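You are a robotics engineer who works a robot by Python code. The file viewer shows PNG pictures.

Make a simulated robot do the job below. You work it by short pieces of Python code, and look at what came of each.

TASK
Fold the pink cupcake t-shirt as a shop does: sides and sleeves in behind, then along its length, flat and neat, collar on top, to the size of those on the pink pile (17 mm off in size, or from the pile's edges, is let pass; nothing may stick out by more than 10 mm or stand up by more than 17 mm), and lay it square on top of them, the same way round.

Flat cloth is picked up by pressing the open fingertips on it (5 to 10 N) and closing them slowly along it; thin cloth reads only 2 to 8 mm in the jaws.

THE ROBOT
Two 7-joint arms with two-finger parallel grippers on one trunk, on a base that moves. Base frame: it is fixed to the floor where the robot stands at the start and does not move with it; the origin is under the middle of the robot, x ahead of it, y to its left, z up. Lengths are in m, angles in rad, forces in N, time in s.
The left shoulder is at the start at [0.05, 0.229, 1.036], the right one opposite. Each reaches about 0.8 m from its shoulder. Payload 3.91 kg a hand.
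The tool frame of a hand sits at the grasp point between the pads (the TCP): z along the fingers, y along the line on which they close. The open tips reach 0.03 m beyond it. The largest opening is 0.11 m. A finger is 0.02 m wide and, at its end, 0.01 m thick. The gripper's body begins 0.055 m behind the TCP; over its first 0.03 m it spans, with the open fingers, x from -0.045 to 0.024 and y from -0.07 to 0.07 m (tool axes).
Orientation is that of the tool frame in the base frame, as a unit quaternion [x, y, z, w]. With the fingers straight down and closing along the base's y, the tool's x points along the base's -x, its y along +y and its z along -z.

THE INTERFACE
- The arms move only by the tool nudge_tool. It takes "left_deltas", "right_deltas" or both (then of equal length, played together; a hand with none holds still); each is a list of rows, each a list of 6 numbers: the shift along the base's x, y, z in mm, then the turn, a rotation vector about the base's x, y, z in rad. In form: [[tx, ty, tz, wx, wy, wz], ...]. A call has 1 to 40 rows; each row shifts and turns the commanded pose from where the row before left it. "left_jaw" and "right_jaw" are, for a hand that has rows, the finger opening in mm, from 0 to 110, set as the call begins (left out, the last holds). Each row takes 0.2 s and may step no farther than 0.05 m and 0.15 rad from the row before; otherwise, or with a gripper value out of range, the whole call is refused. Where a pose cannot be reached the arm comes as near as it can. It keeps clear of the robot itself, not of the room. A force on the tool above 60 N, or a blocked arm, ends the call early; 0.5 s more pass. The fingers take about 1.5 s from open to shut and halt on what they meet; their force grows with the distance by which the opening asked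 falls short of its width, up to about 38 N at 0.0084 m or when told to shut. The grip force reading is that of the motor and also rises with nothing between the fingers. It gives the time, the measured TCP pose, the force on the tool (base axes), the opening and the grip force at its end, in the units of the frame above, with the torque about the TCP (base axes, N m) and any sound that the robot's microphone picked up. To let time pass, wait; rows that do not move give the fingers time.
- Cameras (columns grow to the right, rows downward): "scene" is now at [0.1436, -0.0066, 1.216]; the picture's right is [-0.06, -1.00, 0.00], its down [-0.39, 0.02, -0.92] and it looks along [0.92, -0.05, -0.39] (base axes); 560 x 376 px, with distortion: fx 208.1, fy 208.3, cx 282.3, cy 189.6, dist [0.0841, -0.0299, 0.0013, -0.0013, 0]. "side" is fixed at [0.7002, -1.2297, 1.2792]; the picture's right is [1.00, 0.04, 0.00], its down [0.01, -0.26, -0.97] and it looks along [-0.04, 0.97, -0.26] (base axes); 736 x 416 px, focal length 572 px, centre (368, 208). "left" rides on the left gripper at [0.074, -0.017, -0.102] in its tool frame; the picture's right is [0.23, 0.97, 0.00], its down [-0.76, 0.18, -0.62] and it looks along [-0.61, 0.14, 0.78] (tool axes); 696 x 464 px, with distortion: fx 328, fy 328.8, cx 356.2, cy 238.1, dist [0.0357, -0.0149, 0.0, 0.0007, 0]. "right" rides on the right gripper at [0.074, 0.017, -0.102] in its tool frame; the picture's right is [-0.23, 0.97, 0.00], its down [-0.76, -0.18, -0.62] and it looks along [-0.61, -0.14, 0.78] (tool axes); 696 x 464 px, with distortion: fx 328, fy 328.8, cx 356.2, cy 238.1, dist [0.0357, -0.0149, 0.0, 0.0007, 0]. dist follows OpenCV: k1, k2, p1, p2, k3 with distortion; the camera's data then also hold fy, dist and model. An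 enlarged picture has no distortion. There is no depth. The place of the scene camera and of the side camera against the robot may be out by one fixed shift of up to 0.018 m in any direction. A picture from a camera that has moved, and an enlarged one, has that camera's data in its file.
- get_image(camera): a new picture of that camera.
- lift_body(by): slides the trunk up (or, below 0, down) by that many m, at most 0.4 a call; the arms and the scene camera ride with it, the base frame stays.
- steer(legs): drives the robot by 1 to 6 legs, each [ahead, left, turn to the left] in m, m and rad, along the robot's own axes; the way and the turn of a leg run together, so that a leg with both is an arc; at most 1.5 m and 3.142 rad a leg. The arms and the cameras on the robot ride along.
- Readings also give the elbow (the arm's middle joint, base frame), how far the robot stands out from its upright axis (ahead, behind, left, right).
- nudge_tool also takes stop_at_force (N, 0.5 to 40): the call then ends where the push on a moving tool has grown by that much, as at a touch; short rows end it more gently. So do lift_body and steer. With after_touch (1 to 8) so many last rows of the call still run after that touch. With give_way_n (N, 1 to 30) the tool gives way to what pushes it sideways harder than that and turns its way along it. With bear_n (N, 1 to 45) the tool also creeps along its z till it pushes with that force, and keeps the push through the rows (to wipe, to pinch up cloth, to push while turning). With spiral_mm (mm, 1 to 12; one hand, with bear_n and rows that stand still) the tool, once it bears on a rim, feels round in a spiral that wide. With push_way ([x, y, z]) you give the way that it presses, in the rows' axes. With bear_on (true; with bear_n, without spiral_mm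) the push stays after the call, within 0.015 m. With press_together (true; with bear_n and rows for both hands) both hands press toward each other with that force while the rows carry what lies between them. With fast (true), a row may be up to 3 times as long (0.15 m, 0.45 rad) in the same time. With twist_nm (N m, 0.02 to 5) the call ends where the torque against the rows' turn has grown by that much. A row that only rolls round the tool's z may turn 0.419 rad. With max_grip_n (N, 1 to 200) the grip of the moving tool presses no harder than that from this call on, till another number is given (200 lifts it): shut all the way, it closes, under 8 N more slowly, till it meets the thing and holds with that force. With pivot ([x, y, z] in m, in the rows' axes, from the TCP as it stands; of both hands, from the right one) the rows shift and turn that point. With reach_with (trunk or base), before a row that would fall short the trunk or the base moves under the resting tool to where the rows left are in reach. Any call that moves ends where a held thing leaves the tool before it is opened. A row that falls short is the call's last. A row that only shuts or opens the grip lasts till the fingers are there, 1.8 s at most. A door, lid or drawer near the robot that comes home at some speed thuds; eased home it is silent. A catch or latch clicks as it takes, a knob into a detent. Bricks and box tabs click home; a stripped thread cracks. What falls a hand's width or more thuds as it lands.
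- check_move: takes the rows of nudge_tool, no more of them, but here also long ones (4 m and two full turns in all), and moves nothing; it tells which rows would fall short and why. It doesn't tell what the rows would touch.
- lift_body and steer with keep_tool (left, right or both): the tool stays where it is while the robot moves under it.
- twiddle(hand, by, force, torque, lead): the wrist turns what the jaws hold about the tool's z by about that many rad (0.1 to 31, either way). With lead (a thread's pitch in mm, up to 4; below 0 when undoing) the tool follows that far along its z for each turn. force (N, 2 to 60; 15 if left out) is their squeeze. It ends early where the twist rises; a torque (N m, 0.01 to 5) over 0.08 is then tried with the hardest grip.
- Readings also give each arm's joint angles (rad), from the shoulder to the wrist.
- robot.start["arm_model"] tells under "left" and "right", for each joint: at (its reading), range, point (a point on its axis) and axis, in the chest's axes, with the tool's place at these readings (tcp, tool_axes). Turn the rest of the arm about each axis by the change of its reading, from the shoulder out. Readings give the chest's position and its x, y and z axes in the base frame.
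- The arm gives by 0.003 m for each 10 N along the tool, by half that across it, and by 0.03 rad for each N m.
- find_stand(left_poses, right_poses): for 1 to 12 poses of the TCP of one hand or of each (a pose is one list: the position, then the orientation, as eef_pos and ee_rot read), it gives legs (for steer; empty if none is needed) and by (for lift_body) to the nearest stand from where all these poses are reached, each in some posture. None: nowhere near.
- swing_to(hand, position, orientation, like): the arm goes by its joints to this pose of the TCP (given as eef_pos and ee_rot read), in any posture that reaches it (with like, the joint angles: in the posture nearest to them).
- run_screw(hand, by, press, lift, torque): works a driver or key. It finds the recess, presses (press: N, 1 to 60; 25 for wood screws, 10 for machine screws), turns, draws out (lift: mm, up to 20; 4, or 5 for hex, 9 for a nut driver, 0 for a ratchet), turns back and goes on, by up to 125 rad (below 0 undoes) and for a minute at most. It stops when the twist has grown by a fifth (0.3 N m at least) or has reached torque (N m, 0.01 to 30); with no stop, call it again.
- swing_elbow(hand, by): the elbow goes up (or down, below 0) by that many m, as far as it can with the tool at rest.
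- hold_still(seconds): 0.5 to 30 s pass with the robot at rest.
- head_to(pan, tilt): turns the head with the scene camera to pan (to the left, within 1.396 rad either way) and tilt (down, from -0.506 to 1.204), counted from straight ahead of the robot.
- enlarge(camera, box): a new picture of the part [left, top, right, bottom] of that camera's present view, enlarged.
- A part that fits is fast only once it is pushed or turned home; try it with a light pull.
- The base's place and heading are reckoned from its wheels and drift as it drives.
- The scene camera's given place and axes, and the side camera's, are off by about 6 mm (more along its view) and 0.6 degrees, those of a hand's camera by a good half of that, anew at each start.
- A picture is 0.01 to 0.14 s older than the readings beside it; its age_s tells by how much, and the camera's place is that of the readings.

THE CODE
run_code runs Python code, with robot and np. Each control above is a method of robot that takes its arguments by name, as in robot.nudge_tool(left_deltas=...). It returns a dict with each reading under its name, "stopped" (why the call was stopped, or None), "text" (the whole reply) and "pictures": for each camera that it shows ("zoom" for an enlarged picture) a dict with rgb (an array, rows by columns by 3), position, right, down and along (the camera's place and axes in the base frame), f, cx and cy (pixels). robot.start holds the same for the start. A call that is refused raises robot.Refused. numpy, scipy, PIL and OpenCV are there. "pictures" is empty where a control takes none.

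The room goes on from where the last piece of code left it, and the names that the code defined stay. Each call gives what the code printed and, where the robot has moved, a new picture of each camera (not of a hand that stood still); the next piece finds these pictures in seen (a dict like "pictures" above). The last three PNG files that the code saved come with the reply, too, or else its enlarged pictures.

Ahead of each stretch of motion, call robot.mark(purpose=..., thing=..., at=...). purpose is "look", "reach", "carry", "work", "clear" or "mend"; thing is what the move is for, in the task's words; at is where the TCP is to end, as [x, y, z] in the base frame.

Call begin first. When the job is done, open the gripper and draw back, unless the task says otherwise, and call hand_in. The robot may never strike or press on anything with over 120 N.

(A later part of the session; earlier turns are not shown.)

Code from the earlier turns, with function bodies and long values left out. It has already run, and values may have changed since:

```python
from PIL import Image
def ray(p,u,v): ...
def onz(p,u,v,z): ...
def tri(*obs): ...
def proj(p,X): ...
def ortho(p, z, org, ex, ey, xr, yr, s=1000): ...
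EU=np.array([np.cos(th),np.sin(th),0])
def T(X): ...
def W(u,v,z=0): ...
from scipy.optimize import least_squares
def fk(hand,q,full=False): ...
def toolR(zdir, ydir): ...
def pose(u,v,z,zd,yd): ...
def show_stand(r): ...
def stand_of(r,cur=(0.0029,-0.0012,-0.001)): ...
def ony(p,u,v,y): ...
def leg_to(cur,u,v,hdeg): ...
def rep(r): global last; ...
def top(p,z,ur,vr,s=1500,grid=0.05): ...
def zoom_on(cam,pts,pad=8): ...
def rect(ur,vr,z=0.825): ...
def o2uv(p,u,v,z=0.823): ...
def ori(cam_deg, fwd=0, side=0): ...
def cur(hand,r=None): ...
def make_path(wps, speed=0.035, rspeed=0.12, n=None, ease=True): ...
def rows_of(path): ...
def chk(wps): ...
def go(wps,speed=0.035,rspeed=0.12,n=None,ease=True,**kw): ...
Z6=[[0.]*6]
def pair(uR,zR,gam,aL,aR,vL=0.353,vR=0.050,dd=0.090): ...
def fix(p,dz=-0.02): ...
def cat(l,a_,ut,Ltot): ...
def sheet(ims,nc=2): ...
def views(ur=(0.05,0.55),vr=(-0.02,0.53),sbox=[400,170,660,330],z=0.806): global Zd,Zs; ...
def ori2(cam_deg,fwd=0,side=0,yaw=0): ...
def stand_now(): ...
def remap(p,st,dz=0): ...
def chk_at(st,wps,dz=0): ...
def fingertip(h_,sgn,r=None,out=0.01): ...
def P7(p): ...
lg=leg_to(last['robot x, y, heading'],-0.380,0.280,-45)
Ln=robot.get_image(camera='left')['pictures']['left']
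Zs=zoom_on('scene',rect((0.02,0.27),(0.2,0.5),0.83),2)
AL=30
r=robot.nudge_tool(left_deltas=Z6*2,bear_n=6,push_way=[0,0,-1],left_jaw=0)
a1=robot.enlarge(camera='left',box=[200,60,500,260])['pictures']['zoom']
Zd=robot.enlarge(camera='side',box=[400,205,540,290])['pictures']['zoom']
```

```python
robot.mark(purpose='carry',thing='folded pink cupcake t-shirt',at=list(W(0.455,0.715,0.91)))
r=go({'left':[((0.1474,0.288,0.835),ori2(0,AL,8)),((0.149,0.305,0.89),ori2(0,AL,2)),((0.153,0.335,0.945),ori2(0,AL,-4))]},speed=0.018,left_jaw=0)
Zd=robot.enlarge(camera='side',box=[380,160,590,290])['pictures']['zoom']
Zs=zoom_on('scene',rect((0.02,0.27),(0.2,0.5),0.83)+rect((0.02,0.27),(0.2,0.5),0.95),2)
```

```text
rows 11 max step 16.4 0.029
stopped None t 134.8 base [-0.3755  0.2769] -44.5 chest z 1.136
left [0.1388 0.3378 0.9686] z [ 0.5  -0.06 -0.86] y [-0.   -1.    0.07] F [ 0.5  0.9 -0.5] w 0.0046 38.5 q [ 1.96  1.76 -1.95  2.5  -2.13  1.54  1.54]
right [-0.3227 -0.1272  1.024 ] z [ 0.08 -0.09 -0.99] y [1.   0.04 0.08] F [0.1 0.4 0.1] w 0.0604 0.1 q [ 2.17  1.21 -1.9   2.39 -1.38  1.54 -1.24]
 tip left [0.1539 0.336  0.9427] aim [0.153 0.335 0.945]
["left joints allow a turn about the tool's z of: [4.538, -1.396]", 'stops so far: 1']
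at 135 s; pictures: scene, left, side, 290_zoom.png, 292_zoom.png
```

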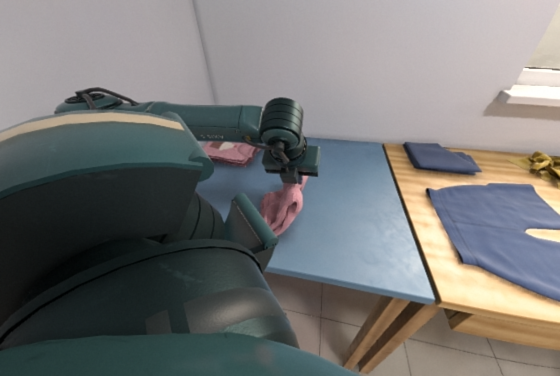

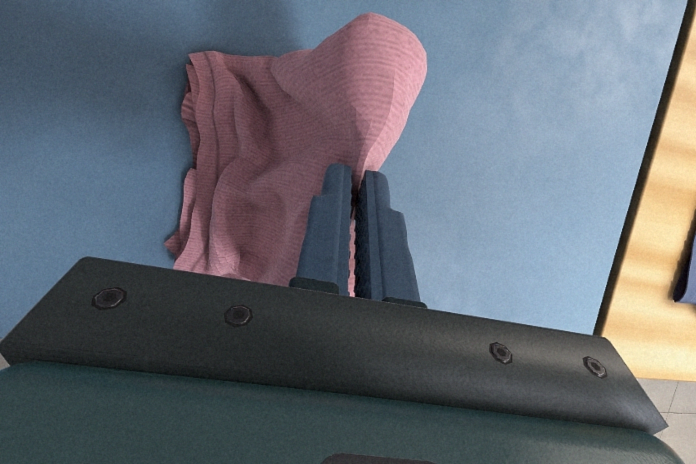

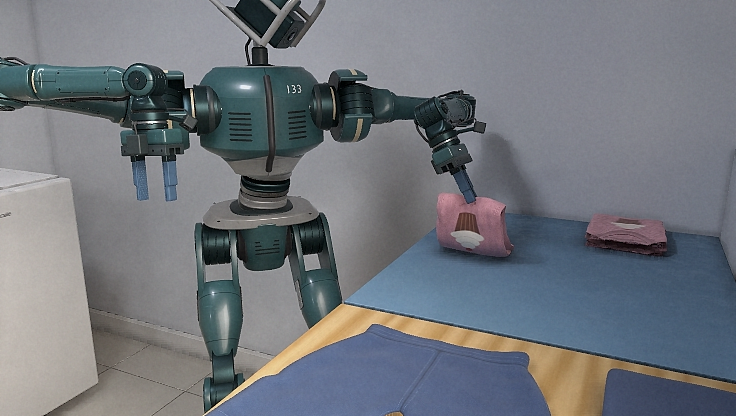

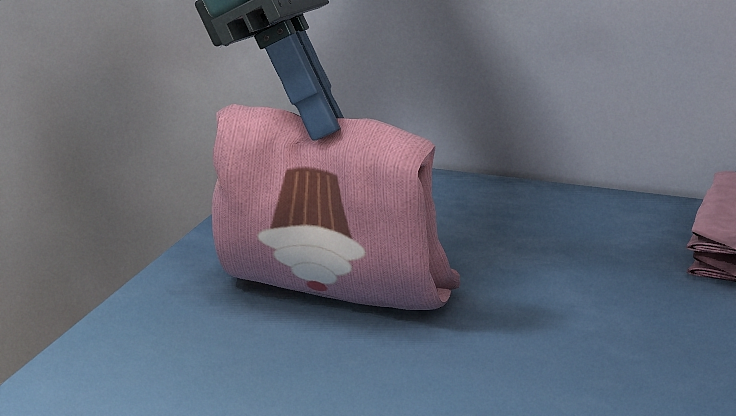

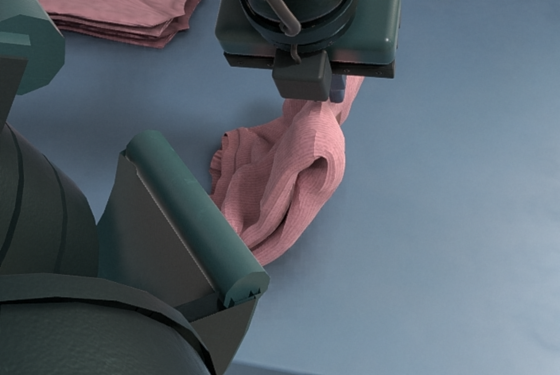

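```python
w={'left':[((0.166,0.338,1.0),ori2(0,AL,-2)),((0.195,0.345,1.055),ori2(0,AL,0)),((0.28,0.38,1.075),ori2(0,AL,0)),((0.475,0.46,1.075),ori2(0,AL,0))]}
c_=chk({'left':[cur('left')]+w['left']})
if 'every row' in c_['text']:
    r=go(w,speed=0.022)
    Zd=robot.enlarge(camera='side',box=[490,100,730,275])['pictures']['zoom']
    Zs=zoom_on('scene',rect((0.36,0.6),(0.42,0.78),0.82)+rect((0.36,0.6),(0.42,0.5),1.08),2)
```

```text
every row is in reach
rows 22 max step 23.6 0.013
stopped None t 140.1 base [-0.3755  0.2769] -44.5 chest z 1.1356
left [0.46   0.4601 1.1005] z [ 0.5  -0.01 -0.86] y [-0.   -1.    0.01] F [ 0.3  0.6 -0.5] w 0.0047 38.3 q [ 2.04  1.3  -1.74  0.92 -1.83  1.38  0.37]
right [-0.3226 -0.1273  1.024 ] z [ 0.08 -0.09 -0.99] y [1.   0.04 0.08] F [-0.1  0.1  0. ] w 0.0604 0.2 q [ 2.17  1.21 -1.9   2.39 -1.38  1.54 -1.24]
 tip left [0.4751 0.4599 1.0746] aim [0.475 0.46  1.075]
["left joints allow a turn about the tool's z of: [3.316, -2.618]", 'stops so far: 1']
at 140 s; pictures: scene, left, side, 296_zoom.png, 298_zoom.png
```

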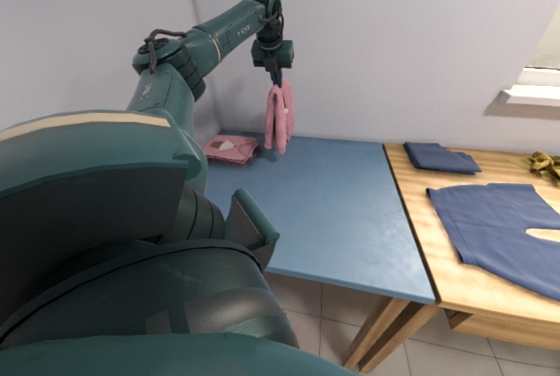

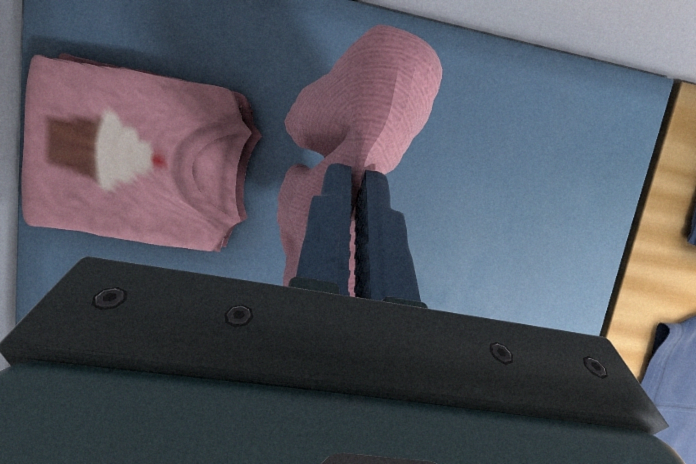

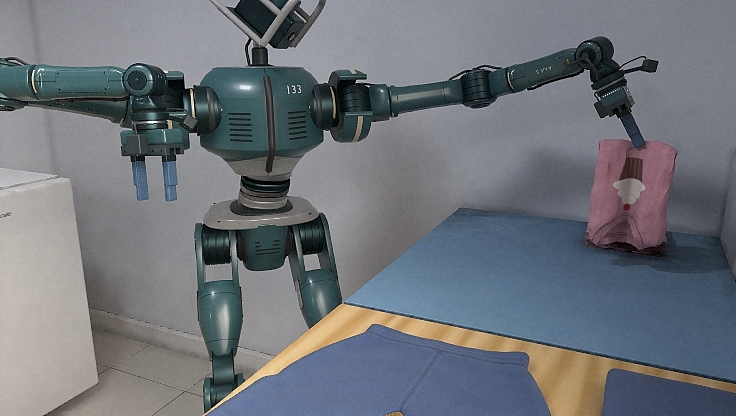

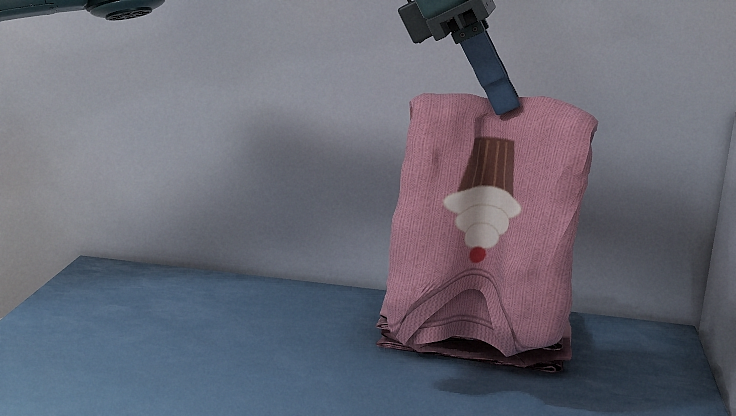

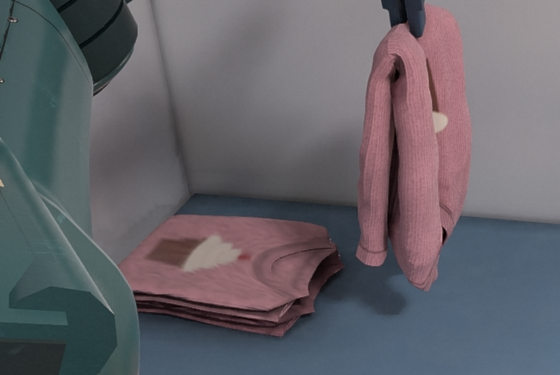

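```python
S14=dict(seen)
ZL=robot.enlarge(camera='left',box=[0,20,330,290])['pictures']['zoom']
ZsA,ZdA=Zs,Zd
sheet([top(ZL,0.834,(0.35,0.62),(0.49,0.82),2000,0.02),top(fix(Zs),0.834,(0.35,0.62),(0.49,0.82),2000,0.02)]).save('t1.png')
for uv in [(21,100),(17,290),(22,20)]: print('table edge',T(onz(S14['left'],*uv,0.80)))
print('tip check scene',proj(fix(Zs),W(*cur('left')[0])),'side',proj(fix(Zd),W(*cur('left')[0])))
for nm,obs in [('HPS near',[(fix(Zs),428,291),(fix(Zd),410,345)]),('HPS far',[(fix(Zs),436,280),(fix(Zd),505,356)]),('cherry',[(fix(Zs),443,165),(fix(Zd),478,254)])]:
    x,res=tri(*obs);print(nm,T(x),np.round(res,4))
o,dd=ray(fix(Zs),371,266)
for u in (0.39,0.41): 
    k=(u-T(o)[0])/(dd@EU);print('hem near corner',T(o+k*dd))
for nm,obs in [('pile cherry',[(S14['left'],159,160),(fix(Zs),243,258)]),('pile HPS near',[(S14['left'],243,218),(fix(Zs),308,291)]),('pile HPS far',[(S14['left'],251,133),(fix(Zs),336,246)])]:
    x,res=tri(*obs);print(nm,T(x),np.round(res,4))
```

```text
table edge [0.4993 0.8057 0.8   ]
table edge [0.2836 0.7982 0.8   ]
table edge [0.5806 0.8095 0.8   ]
tip check scene [[406.9868  28.2511]] side [[491.0929 106.0336]]
HPS near [0.4293 0.4308 0.8459] [0.0017 0.0017]
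HPS far [0.505  0.4409 0.8306] [0.016 0.016]
cherry [0.4809 0.4267 0.9482] [0.0049 0.0049]
hem near corner [0.39   0.4768 0.8877]
hem near corner [0.41   0.4829 0.8761]
pile cherry [0.4659 0.6455 0.836 ] [0.001 0.001]
pile HPS near [0.4194 0.5537 0.8334] [0.0007 0.0007]
pile HPS far [0.5148 0.5559 0.8356] [0.0015 0.0015]
at 142 s; pictures: t1.png
```

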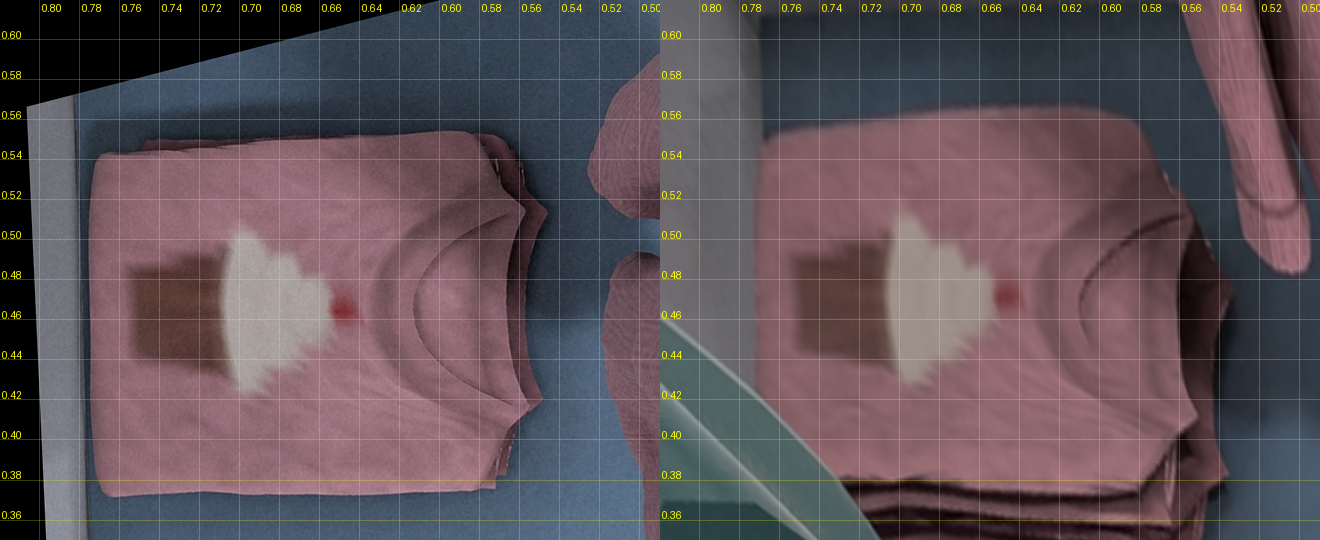

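```python
U=0.45
w1={'left':[((0.45,0.30,1.07),ori2(0,AL,0)),((0.435,0.165,1.05),ori2(0,AL,-4))]}
w2={'left':[((0.44,0.245,0.998),ori2(0,AL,-8)),((U,0.33,0.955),ori2(0,AL,-14)),((U,0.415,0.895),ori2(0,AL,-18)),((U,0.468,0.845),ori2(0,AL,-20))]}
c_=chk({'left':[cur('left')]+w1['left']+w2['left']})
if 'every row' in c_['text']:
    robot.mark(purpose='mend',thing='folded pink cupcake t-shirt (set down collar up to shorten the collar half)',at=list(W(0.435,0.475,0.87)))
    r=go(w1,speed=0.025)
    r=go({'left':w2['left'][:2]},speed=0.018)
    Zd=robot.enlarge(camera='side',box=[490,170,730,320])['pictures']['zoom']
    Zs=zoom_on('scene',rect((0.33,0.56),(0.12,0.45),0.80)+rect((0.36,0.56),(0.3,0.4),0.98),2)
```

```text
every row is in reach
rows 14 max step 24.8 0.013
stopped None t 145.0 base [-0.3755  0.2769] -44.5 chest z 1.1365
left [0.4195 0.167  1.0757] z [ 0.49 -0.06 -0.87] y [ 0.   -1.    0.07] F [ 0.9  0.9 -0.4] w 0.0046 38.1 q [ 1.84  0.8  -1.73  0.91 -1.8   1.34  0.92]
right [-0.3226 -0.1273  1.0239] z [ 0.08 -0.09 -0.99] y [1.   0.04 0.08] F [-0.   0.3  0. ] w 0.0604 0.1 q [ 2.17  1.21 -1.9   2.39 -1.38  1.54 -1.24]
 tip left [0.4343 0.1653 1.0497] aim [0.435 0.165 1.05 ]
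["left joints allow a turn about the tool's z of: [3.84, -2.094]", 'stops so far: 1']
rows 13 max step 17.7 0.019
stopped None t 148.0 base [-0.3755  0.2769] -44.5 chest z 1.1365
left [0.435  0.3364 0.9803] z [ 0.51 -0.21 -0.84] y [ 0.   -0.97  0.24] F [ 0.7  0.5 -0.4] w 0.0046 38.4 q [ 1.68  1.33 -1.7   1.23 -1.73  1.    0.81]
right [-0.3228 -0.1272  1.024 ] z [ 0.08 -0.09 -0.99] y [1.   0.04 0.08] F [-0.   0.1 -0.1] w 0.0604 0.0 q [ 2.17  1.21 -1.9   2.39 -1.38  1.54 -1.24]
 tip left [0.4502 0.3301 0.9552] aim [0.45  0.33  0.955]
["left joints allow a turn about the tool's z of: [3.665, -2.094]", 'stops so far: 1']
at 148 s; pictures: scene, left, side, 304_zoom.png, 306_zoom.png
```

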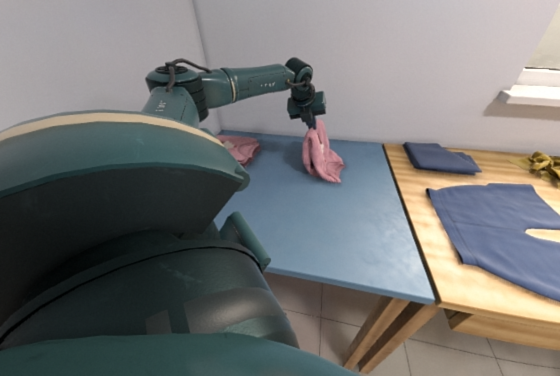

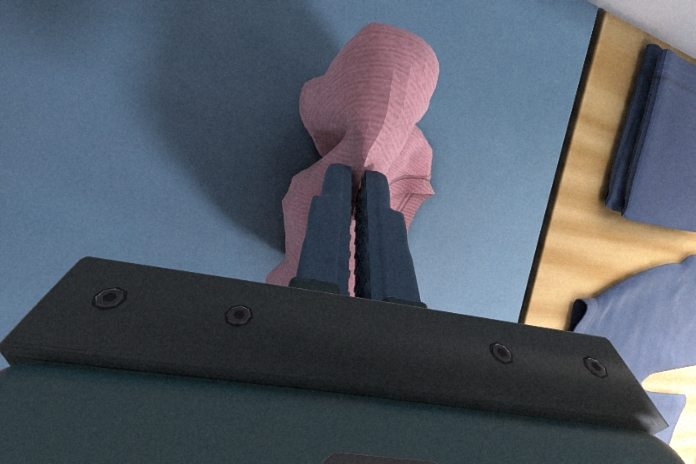

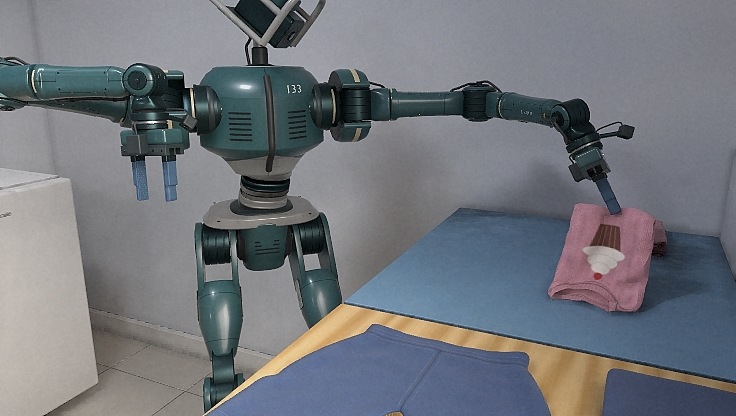

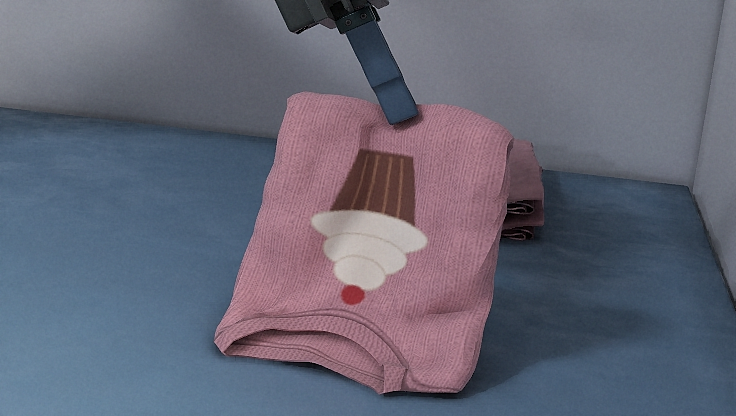

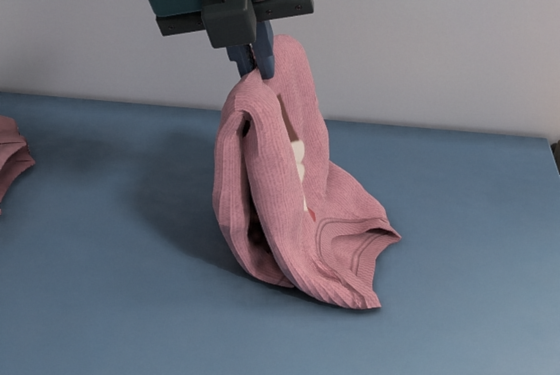

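```python
r=go({'left':[((U,0.412,0.895),ori2(0,AL,-19)),((U,0.452,0.852),ori2(0,AL,-24)),((U,0.468,0.828),ori2(0,AL,-25))]},speed=0.018)
Zd=robot.enlarge(camera='side',box=[520,190,720,315])['pictures']['zoom']
Zs=zoom_on('scene',rect((0.33,0.56),(0.2,0.56),0.80)+rect((0.36,0.56),(0.3,0.5),0.88),2)
```

```text
rows 13 max step 17.8 0.025
stopped None t 151.7 base [-0.3755  0.2769] -44.5 chest z 1.1365
left [0.4354 0.4791 0.8523] z [ 0.5  -0.36 -0.79] y [-0.   -0.91  0.42] F [0.7 0.2 0.2] w 0.0045 37.9 q [ 1.27  1.48 -1.76  0.98 -0.84  0.57  0.02]
right [-0.3229 -0.1273  1.0239] z [ 0.08 -0.09 -0.99] y [1.   0.04 0.08] F [-0.2  0.1 -0.2] w 0.0604 0.0 q [ 2.17  1.21 -1.9   2.39 -1.38  1.54 -1.24]
 tip left [0.4504 0.4682 0.8287] aim [0.45  0.468 0.828]
["left joints allow a turn about the tool's z of: [2.967, -2.967]", 'stops so far: 1']
at 152 s; pictures: scene, left, side, 309_zoom.png, 311_zoom.png
```

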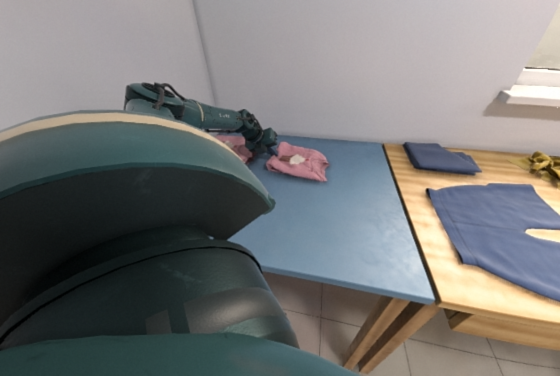

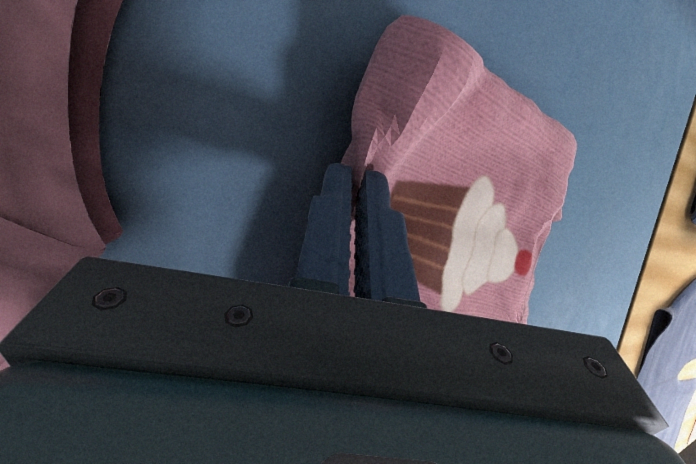

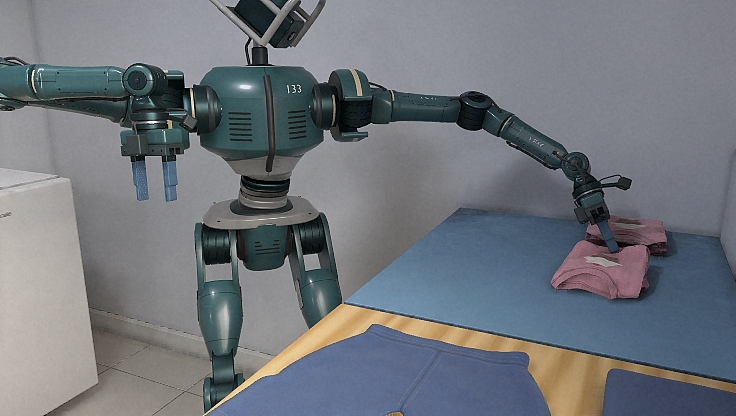

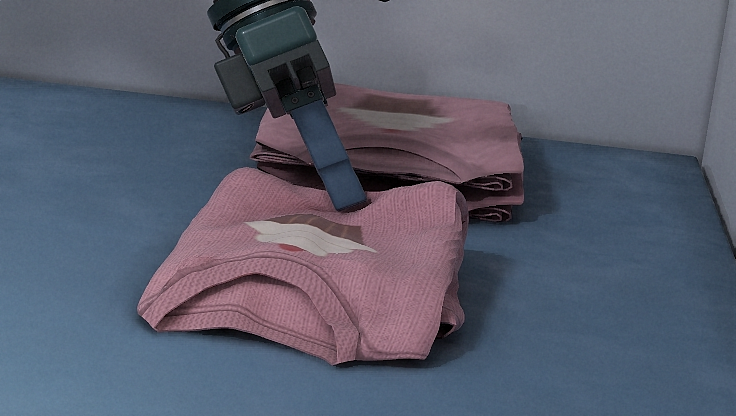

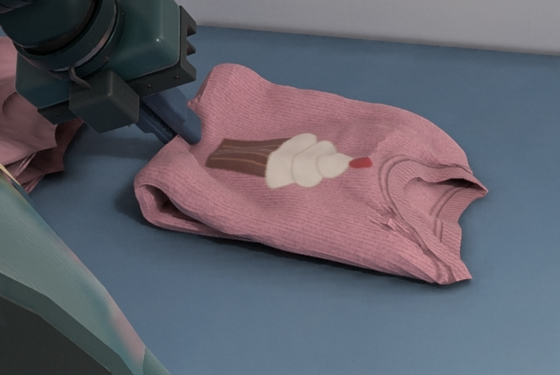

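```python
r=go({'left':[((U,0.474,0.830),ori2(0,AL,-24))]},n=3,left_jaw=36)
r=go({'left':[((U,0.478,0.86),ori2(0,AL,-18)),((U,0.47,0.90),ori2(0,AL,-10))]},speed=0.02)
Zd=robot.enlarge(camera='side',box=[520,190,720,315])['pictures']['zoom']
Zs=zoom_on('scene',rect((0.33,0.56),(0.2,0.56),0.80)+rect((0.36,0.56),(0.3,0.5),0.88),2)
Ln=robot.get_image(camera='left')['pictures']['left']
sheet([top(p,0.825,(0.32,0.58),(0.2,0.54),2000,0.02) for p in (Ln,fix(Zs))]).save('t1.png');Image.fromarray(Zd['rgb']).save('t2.png');Image.fromarray(Zs['rgb']).save('t3.png')
```

```text
rows 3 max step 1.9 0.004
stopped None t 152.7 base [-0.3755  0.2769] -44.5 chest z 1.1365
left [0.4354 0.4842 0.8533] z [ 0.5  -0.36 -0.79] y [ 0.   -0.91  0.41] F [ 0.7  0.5 -0.2] w 0.0355 0.1 q [ 1.27  1.48 -1.76  0.96 -0.85  0.59  0.02]
right [-0.3228 -0.1272  1.024 ] z [ 0.08 -0.09 -0.99] y [1.   0.04 0.08] F [ 0.1  0.3 -0.2] w 0.0604 0.0 q [ 2.17  1.21 -1.9   2.39 -1.38  1.54 -1.24]
 tip left [0.4503 0.4735 0.8295] aim [0.45  0.474 0.83 ]
["left joints allow a turn about the tool's z of: [2.967, -2.967]", 'stops so far: 1']
rows 6 max step 18.0 0.061
stopped None t 154.1 base [-0.3755  0.2769] -44.5 chest z 1.1365
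left [0.4342 0.4747 0.9262] z [ 0.5  -0.15 -0.85] y [ 0.01 -0.98  0.17] F [0.9 0.9 0. ] w 0.0355 0.1 q [ 1.48  1.53 -1.64  1.16 -1.58  0.88  0.49]
right [-0.3227 -0.1273  1.0239] z [ 0.08 -0.09 -0.99] y [1.   0.04 0.08] F [ 0.   0.2 -0.2] w 0.0604 0.1 q [ 2.17  1.21 -1.9   2.39 -1.38  1.54 -1.24]
 tip left [0.4491 0.4703 0.9006] aim [0.45 0.47 0.9 ]
["left joints allow a turn about the tool's z of: [3.491, -2.443]", 'stops so far: 1']
at 154 s; pictures: scene, left, side, t1.png, t2.png, t3.png
```

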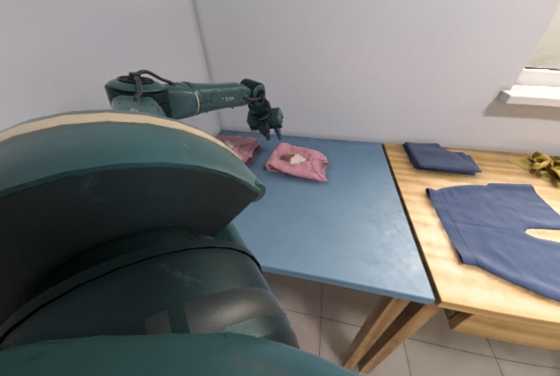

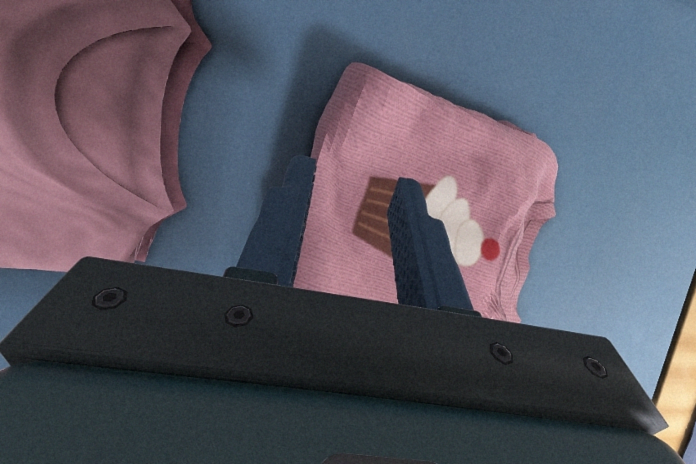

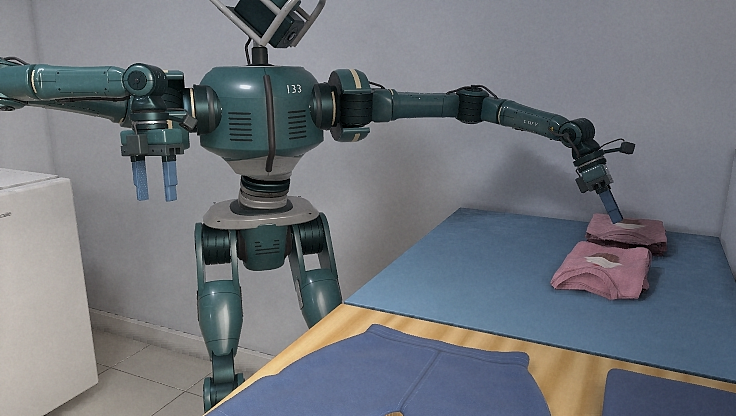

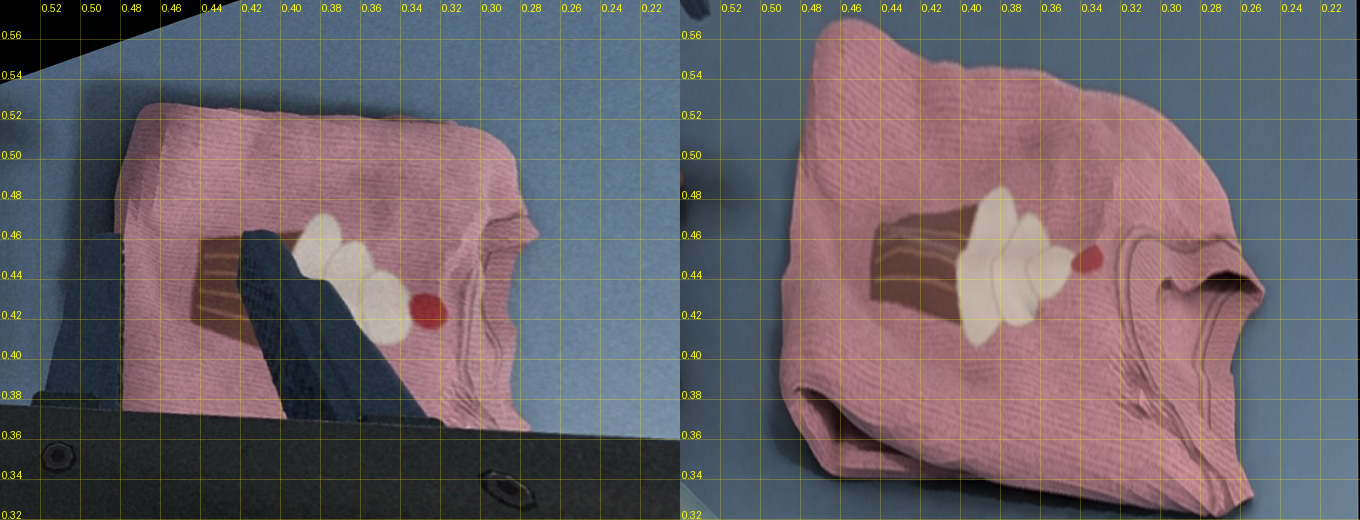

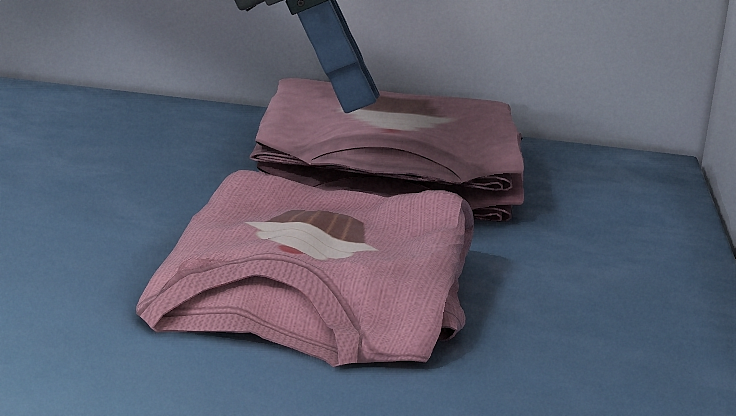

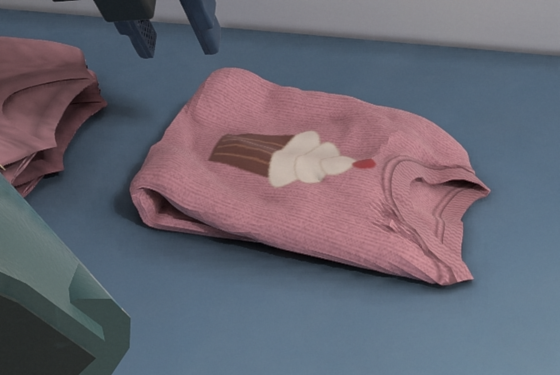

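```python
S15=dict(seen);Zs15,Zd15,L15=Zs,Zd,Ln
Pp=[W(0.4659,0.6455,0.836),W(0.4194,0.5537,0.8334),W(0.5148,0.5559,0.8356),fingertip('left',1,out=0.005)]
uvp=np.array([(391,130),(310,166),(458,184),(361,106)],float)
def fside(x,p):
    q=dict(p);q['position']=np.array(p['position'])+x[0]*np.array(p['right'])+x[1]*np.array(p['down']);return q
sol=least_squares(lambda x:(proj(fside(x,Zd),np.array(Pp))-uvp).ravel(),[0,0]);print(sol.x,np.round(sol.fun,1))
SX=sol.x
def fs(p): return fside(SX,p)
s_,d_=fix(Zs),fs(Zd)
for nm,obs in [('HPS far',[(Ln,556,213),(s_,491,192),(d_,335,365)]),('HPS near',[(s_,472,279),(d_,158,332)]),('cherry',[(Ln,490,249),(s_,364,164),(d_,288,248)]),('base far',[(Ln,371,177),(s_,222,135),(d_,357,218)]),('base near',[(Ln,353,232),(s_,208,160),(d_,290,210)]),('fold far top',[(Ln,360,66),(s_,228,68),(d_,455,196)]),('fold near top',[(s_,140,180),(d_,240,171)]),('front collar',[(s_,418,180),(d_,250,274)]),('near shoulder',[(s_,440,283),(d_,137,310)]),('far shoulder',[(Ln,554,158),(d_,428,360)])]:
    x,res=tri(*obs);print(nm,T(x),np.round(res,4))
print('hem far corner',T(onz(d_,447,338,0.803)),T(onz(d_,464,322,0.808)))
print('fold apex',[T(onz(Ln,*uv,0.82)) for uv in [(318,130),(340,80),(293,280)]],T(onz(s_,146,224,0.802)))
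```

```text
[-0.0175  0.0109] [-3.3  4.5  4.2 -3.3 -1.3 -7.4  0.2  6. ]
HPS far [0.4612 0.2457 0.8037] [0.0049 0.0027 0.0065]
HPS near [0.3543 0.2518 0.8044] [0.0031 0.0031]
cherry [0.4224 0.3355 0.8395] [0.0041 0.0023 0.0046]
base far [0.4569 0.4411 0.8312] [0.0028 0.0007 0.0026]
base near [0.4167 0.4436 0.8309] [0.0043 0.0027 0.0053]
fold far top [0.5166 0.459  0.8501] [0.0088 0.0092 0.004 ]
fold near top [0.3732 0.4784 0.8413] [0.0017 0.0017]
front collar [0.4029 0.2942 0.8392] [0.0065 0.0065]
near shoulder [0.3386 0.2715 0.8093] [0.0035 0.0035]
far shoulder [0.5081 0.2696 0.8056] [0.0035 0.0035]
hem far corner [0.5146 0.3156 0.803 ] [0.5234 0.3347 0.808 ]
fold apex [array([0.4823, 0.4805, 0.82  ]), array([0.5163, 0.4721, 0.82  ]), array([0.3784, 0.4788, 0.82  ])] [0.376  0.4765 0.802 ]
at 154 s; pictures: none, as the robot has not moved
```

```python
robot.mark(purpose='mend',thing='folded pink cupcake t-shirt (take the fold again, nearer the collar)',at=list(W(0.432,0.468,0.835)))
r=go({'left':[((0.4465,0.465,0.862),ori2(0,AL,-8,-5)),((0.446,0.4635,0.822),ori2(0,AL,-7,-5))]},speed=0.018,left_jaw=54)
a1=robot.enlarge(camera='left',box=[150,0,600,300]);Zd=robot.enlarge(camera='side',box=[540,205,690,310])['pictures']['zoom']
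Zs=zoom_on('scene',rect((0.33,0.56),(0.3,0.56),0.80)+rect((0.36,0.56),(0.3,0.5),0.88),2)
```

```text
rows 7 max step 15.5 0.039
stopped None t 155.9 base [-0.3755  0.2769] -44.5 chest z 1.1365
left [0.4318 0.4684 0.8469] z [ 0.49 -0.15 -0.86] y [-0.09 -0.99  0.12] F [0.8 0.4 0.3] w 0.0545 0.2 q [ 1.31  1.45 -1.72  1.09 -1.48  0.65  0.38]
right [-0.3228 -0.1272  1.024 ] z [ 0.08 -0.09 -0.99] y [1.   0.04 0.08] F [ 0.2  0.2 -0.1] w 0.0604 0.2 q [ 2.17  1.21 -1.9   2.39 -1.38  1.54 -1.24]
 tip left [0.4466 0.4639 0.8212] aim [0.446  0.4635 0.822 ]
["left joints allow a turn about the tool's z of: [3.316, -2.618]", 'stops so far: 1']
at 156 s; pictures: scene, left, side, 321_zoom.png, 322_zoom.png, 324_zoom.png
```

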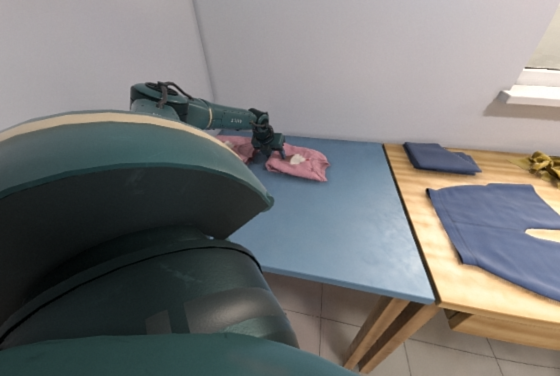

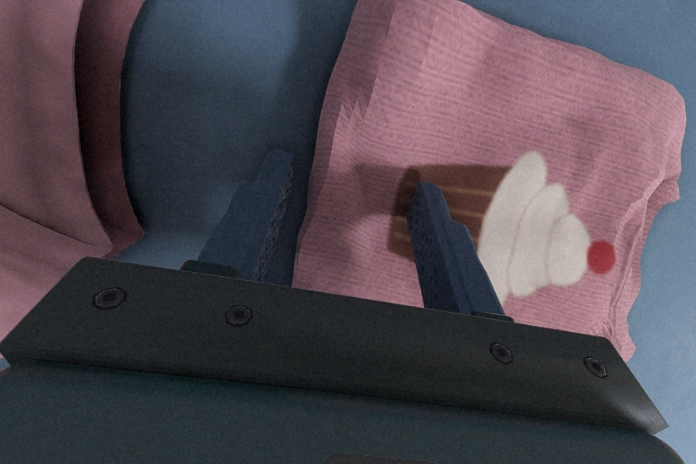

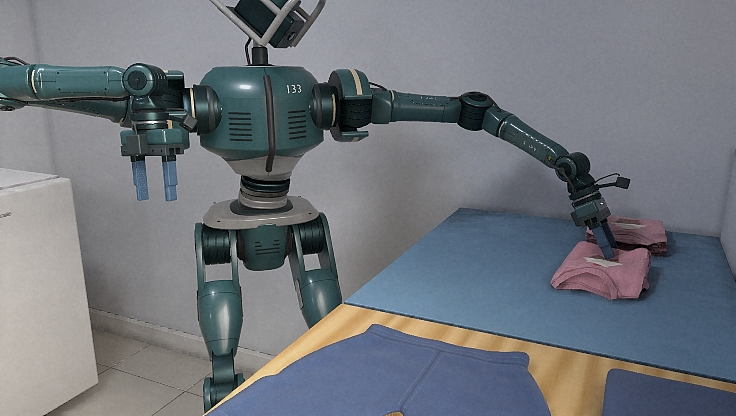

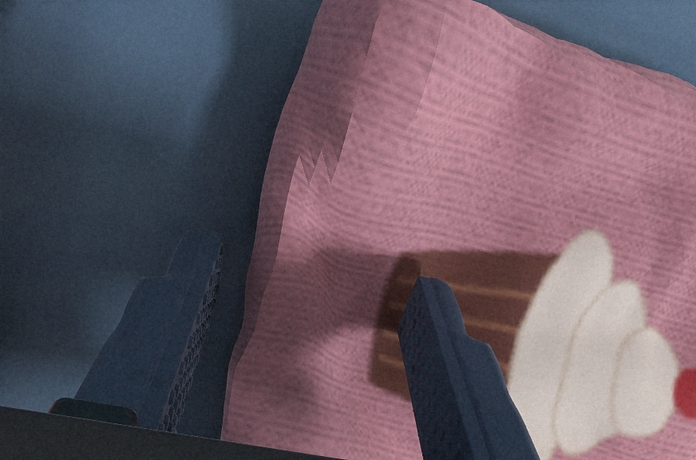

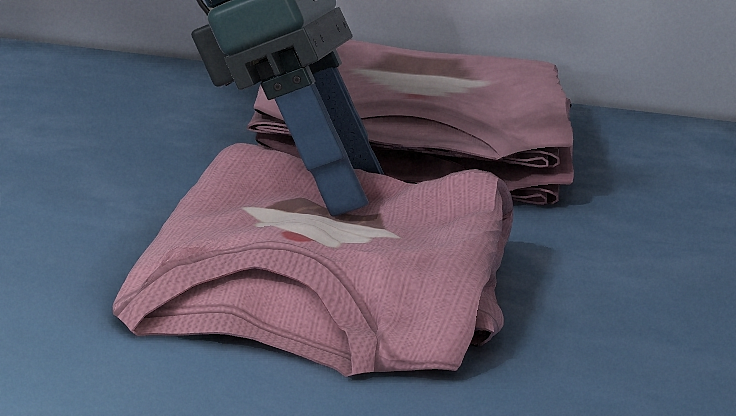

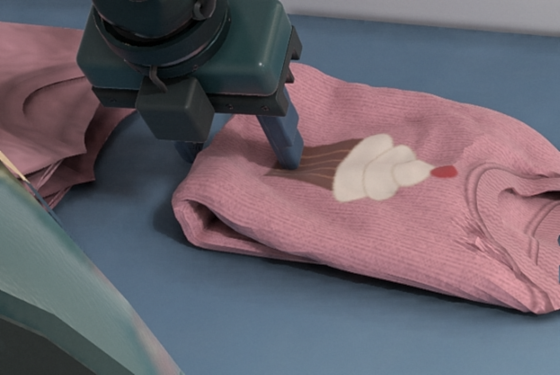

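```python
r=go({'left':[((0.4465,0.4645,0.813),ori2(0,AL,-7,-5))]},n=2)
r=robot.nudge_tool(left_deltas=Z6*5,bear_n=8,push_way=[0,0,-1]);rep(r);print(cur('left')[0])
for j in (38,22):
    r=robot.nudge_tool(left_deltas=Z6,bear_n=7,push_way=[0,0,-1],left_jaw=j)
r=robot.nudge_tool(left_deltas=Z6*2,bear_n=6,push_way=[0,0,-1],left_jaw=0);rep(r);print(cur('left')[0])
a1=robot.enlarge(camera='left',box=[150,0,600,300]);Zd=robot.enlarge(camera='side',box=[540,205,690,310])['pictures']['zoom']
Zs=zoom_on('scene',rect((0.33,0.56),(0.25,0.56),0.80)+rect((0.36,0.56),(0.3,0.5),0.88),2)
```

```text
rows 2 max step 4.1 0.003
stopped None t 159.1 base [-0.3755  0.2769] -44.5 chest z 1.1365
left [0.432  0.4681 0.8393] z [ 0.49 -0.15 -0.86] y [-0.09 -0.99  0.12] F [0.6 0.3 0.8] w 0.0545 0.3 q [ 1.29  1.43 -1.73  1.06 -1.44  0.64  0.36]
right [-0.3229 -0.1273  1.0239] z [ 0.08 -0.09 -0.99] y [1.   0.04 0.08] F [-0.1  0.2 -0.2] w 0.0604 0.1 q [ 2.17  1.21 -1.9   2.39 -1.38  1.54 -1.24]
 tip left [0.4466 0.4636 0.8135] aim [0.4465 0.4645 0.813 ]
["left joints allow a turn about the tool's z of: [3.316, -2.618]", 'stops so far: 1']
stopped None t 160.3 base [-0.3755  0.2769] -44.5 chest z 1.1367
left [0.4315 0.468  0.8348] z [ 0.49 -0.16 -0.86] y [-0.09 -0.99  0.13] F [0.1 0.2 6.9] w 0.0546 1.3 q [ 1.27  1.43 -1.73  1.06 -1.42  0.61  0.35]
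right [-0.3235 -0.1274  1.0238] z [ 0.08 -0.09 -0.99] y [1.   0.04 0.08] F [ 0.1  0.2 -0.2] w 0.0604 0.1 q [ 2.17  1.21 -1.9   2.39 -1.38  1.54 -1.24]
[0.4462 0.4632 0.8091]
stopped None t 167.6 base [-0.3755  0.2769] -44.5 chest z 1.1366
left [0.432  0.4677 0.8376] z [ 0.49 -0.15 -0.86] y [-0.09 -0.99  0.13] F [ 0.6 -0.5  5.5] w 0.0079 18.3 q [ 1.27  1.43 -1.72  1.06 -1.44  0.63  0.36]
right [-0.3233 -0.1275  1.0239] z [ 0.08 -0.09 -0.99] y [1.   0.04 0.08] F [ 0.1  0.2 -0.2] w 0.0604 0.1 q [ 2.17  1.21 -1.9   2.39 -1.38  1.54 -1.24]
[0.4466 0.4631 0.8118]
at 168 s; pictures: scene, left, side, 331_zoom.png, 332_zoom.png, 334_zoom.png
```

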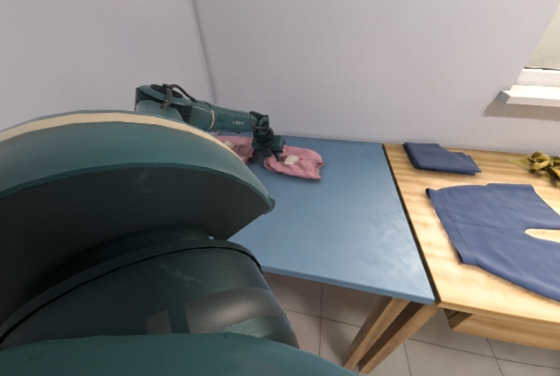

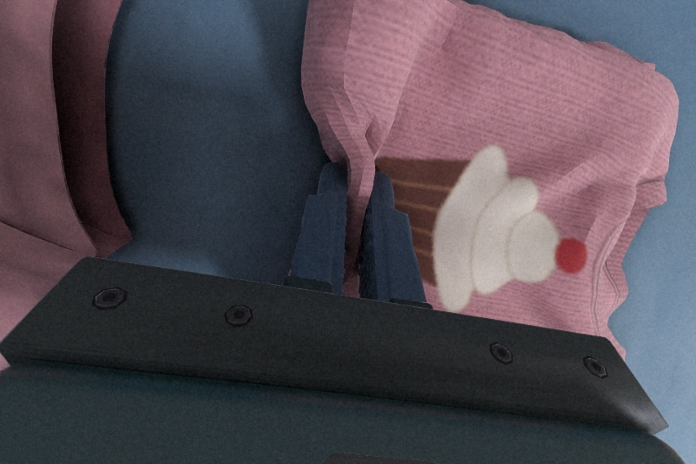

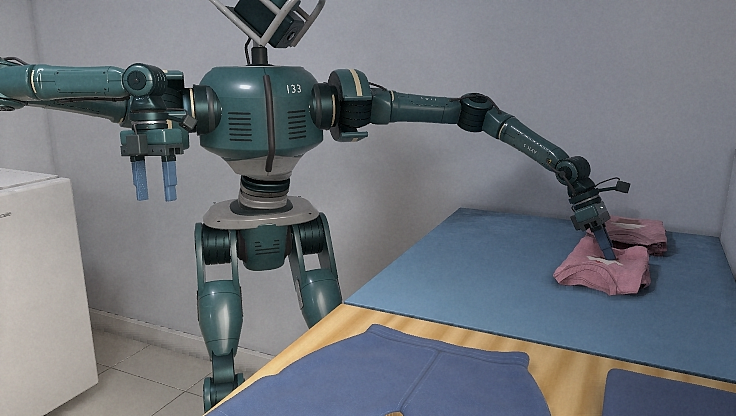

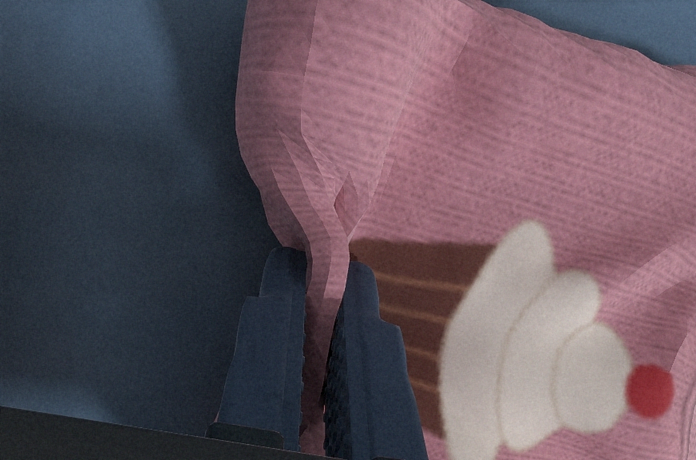

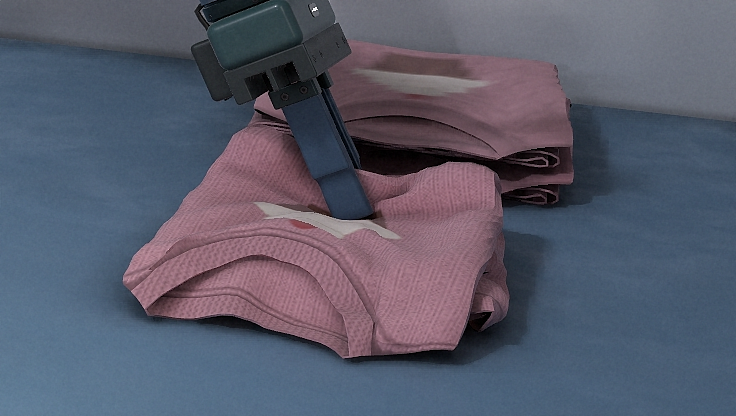

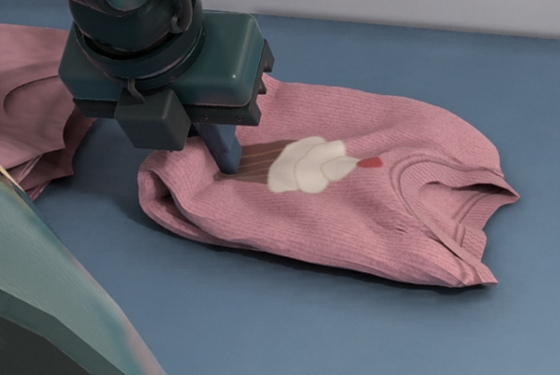

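```python
robot.mark(purpose='carry',thing='folded pink cupcake t-shirt',at=list(W(0.447,0.74,0.89)))
r=go({'left':[((0.447,0.458,0.86),ori2(0,AL,-6,-4)),((0.452,0.44,0.95),ori2(0,AL,-3,-1)),((0.463,0.445,1.04),ori2(0,AL,0,2))]},speed=0.02,left_jaw=0)
Zd=robot.enlarge(camera='side',box=[520,130,730,285])['pictures']['zoom']
Zs=zoom_on('scene',rect((0.36,0.6),(0.40,0.70),0.80)+rect((0.36,0.6),(0.40,0.5),1.06),2)
```

```text
rows 14 max step 19.5 0.016
stopped None t 170.9 base [-0.3755  0.2769] -44.5 chest z 1.1366
left [0.4477 0.4452 1.063 ] z [ 0.5   0.01 -0.87] y [ 0.03 -1.    0.  ] F [ 0.4  0.5 -1. ] w 0.0075 16.6 q [ 1.68  1.36 -1.39  1.08 -1.94  1.39  0.51]
right [-0.3227 -0.1273  1.024 ] z [ 0.08 -0.09 -0.99] y [1.   0.04 0.08] F [ 0.1  0.  -0.3] w 0.0604 0.0 q [ 2.17  1.21 -1.9   2.39 -1.38  1.54 -1.24]
 tip left [0.4626 0.4456 1.037 ] aim [0.463 0.445 1.04 ]
["left joints allow a turn about the tool's z of: [3.491, -2.443]", 'stops so far: 1']
at 171 s; pictures: scene, left, side, 337_zoom.png, 339_zoom.png
```

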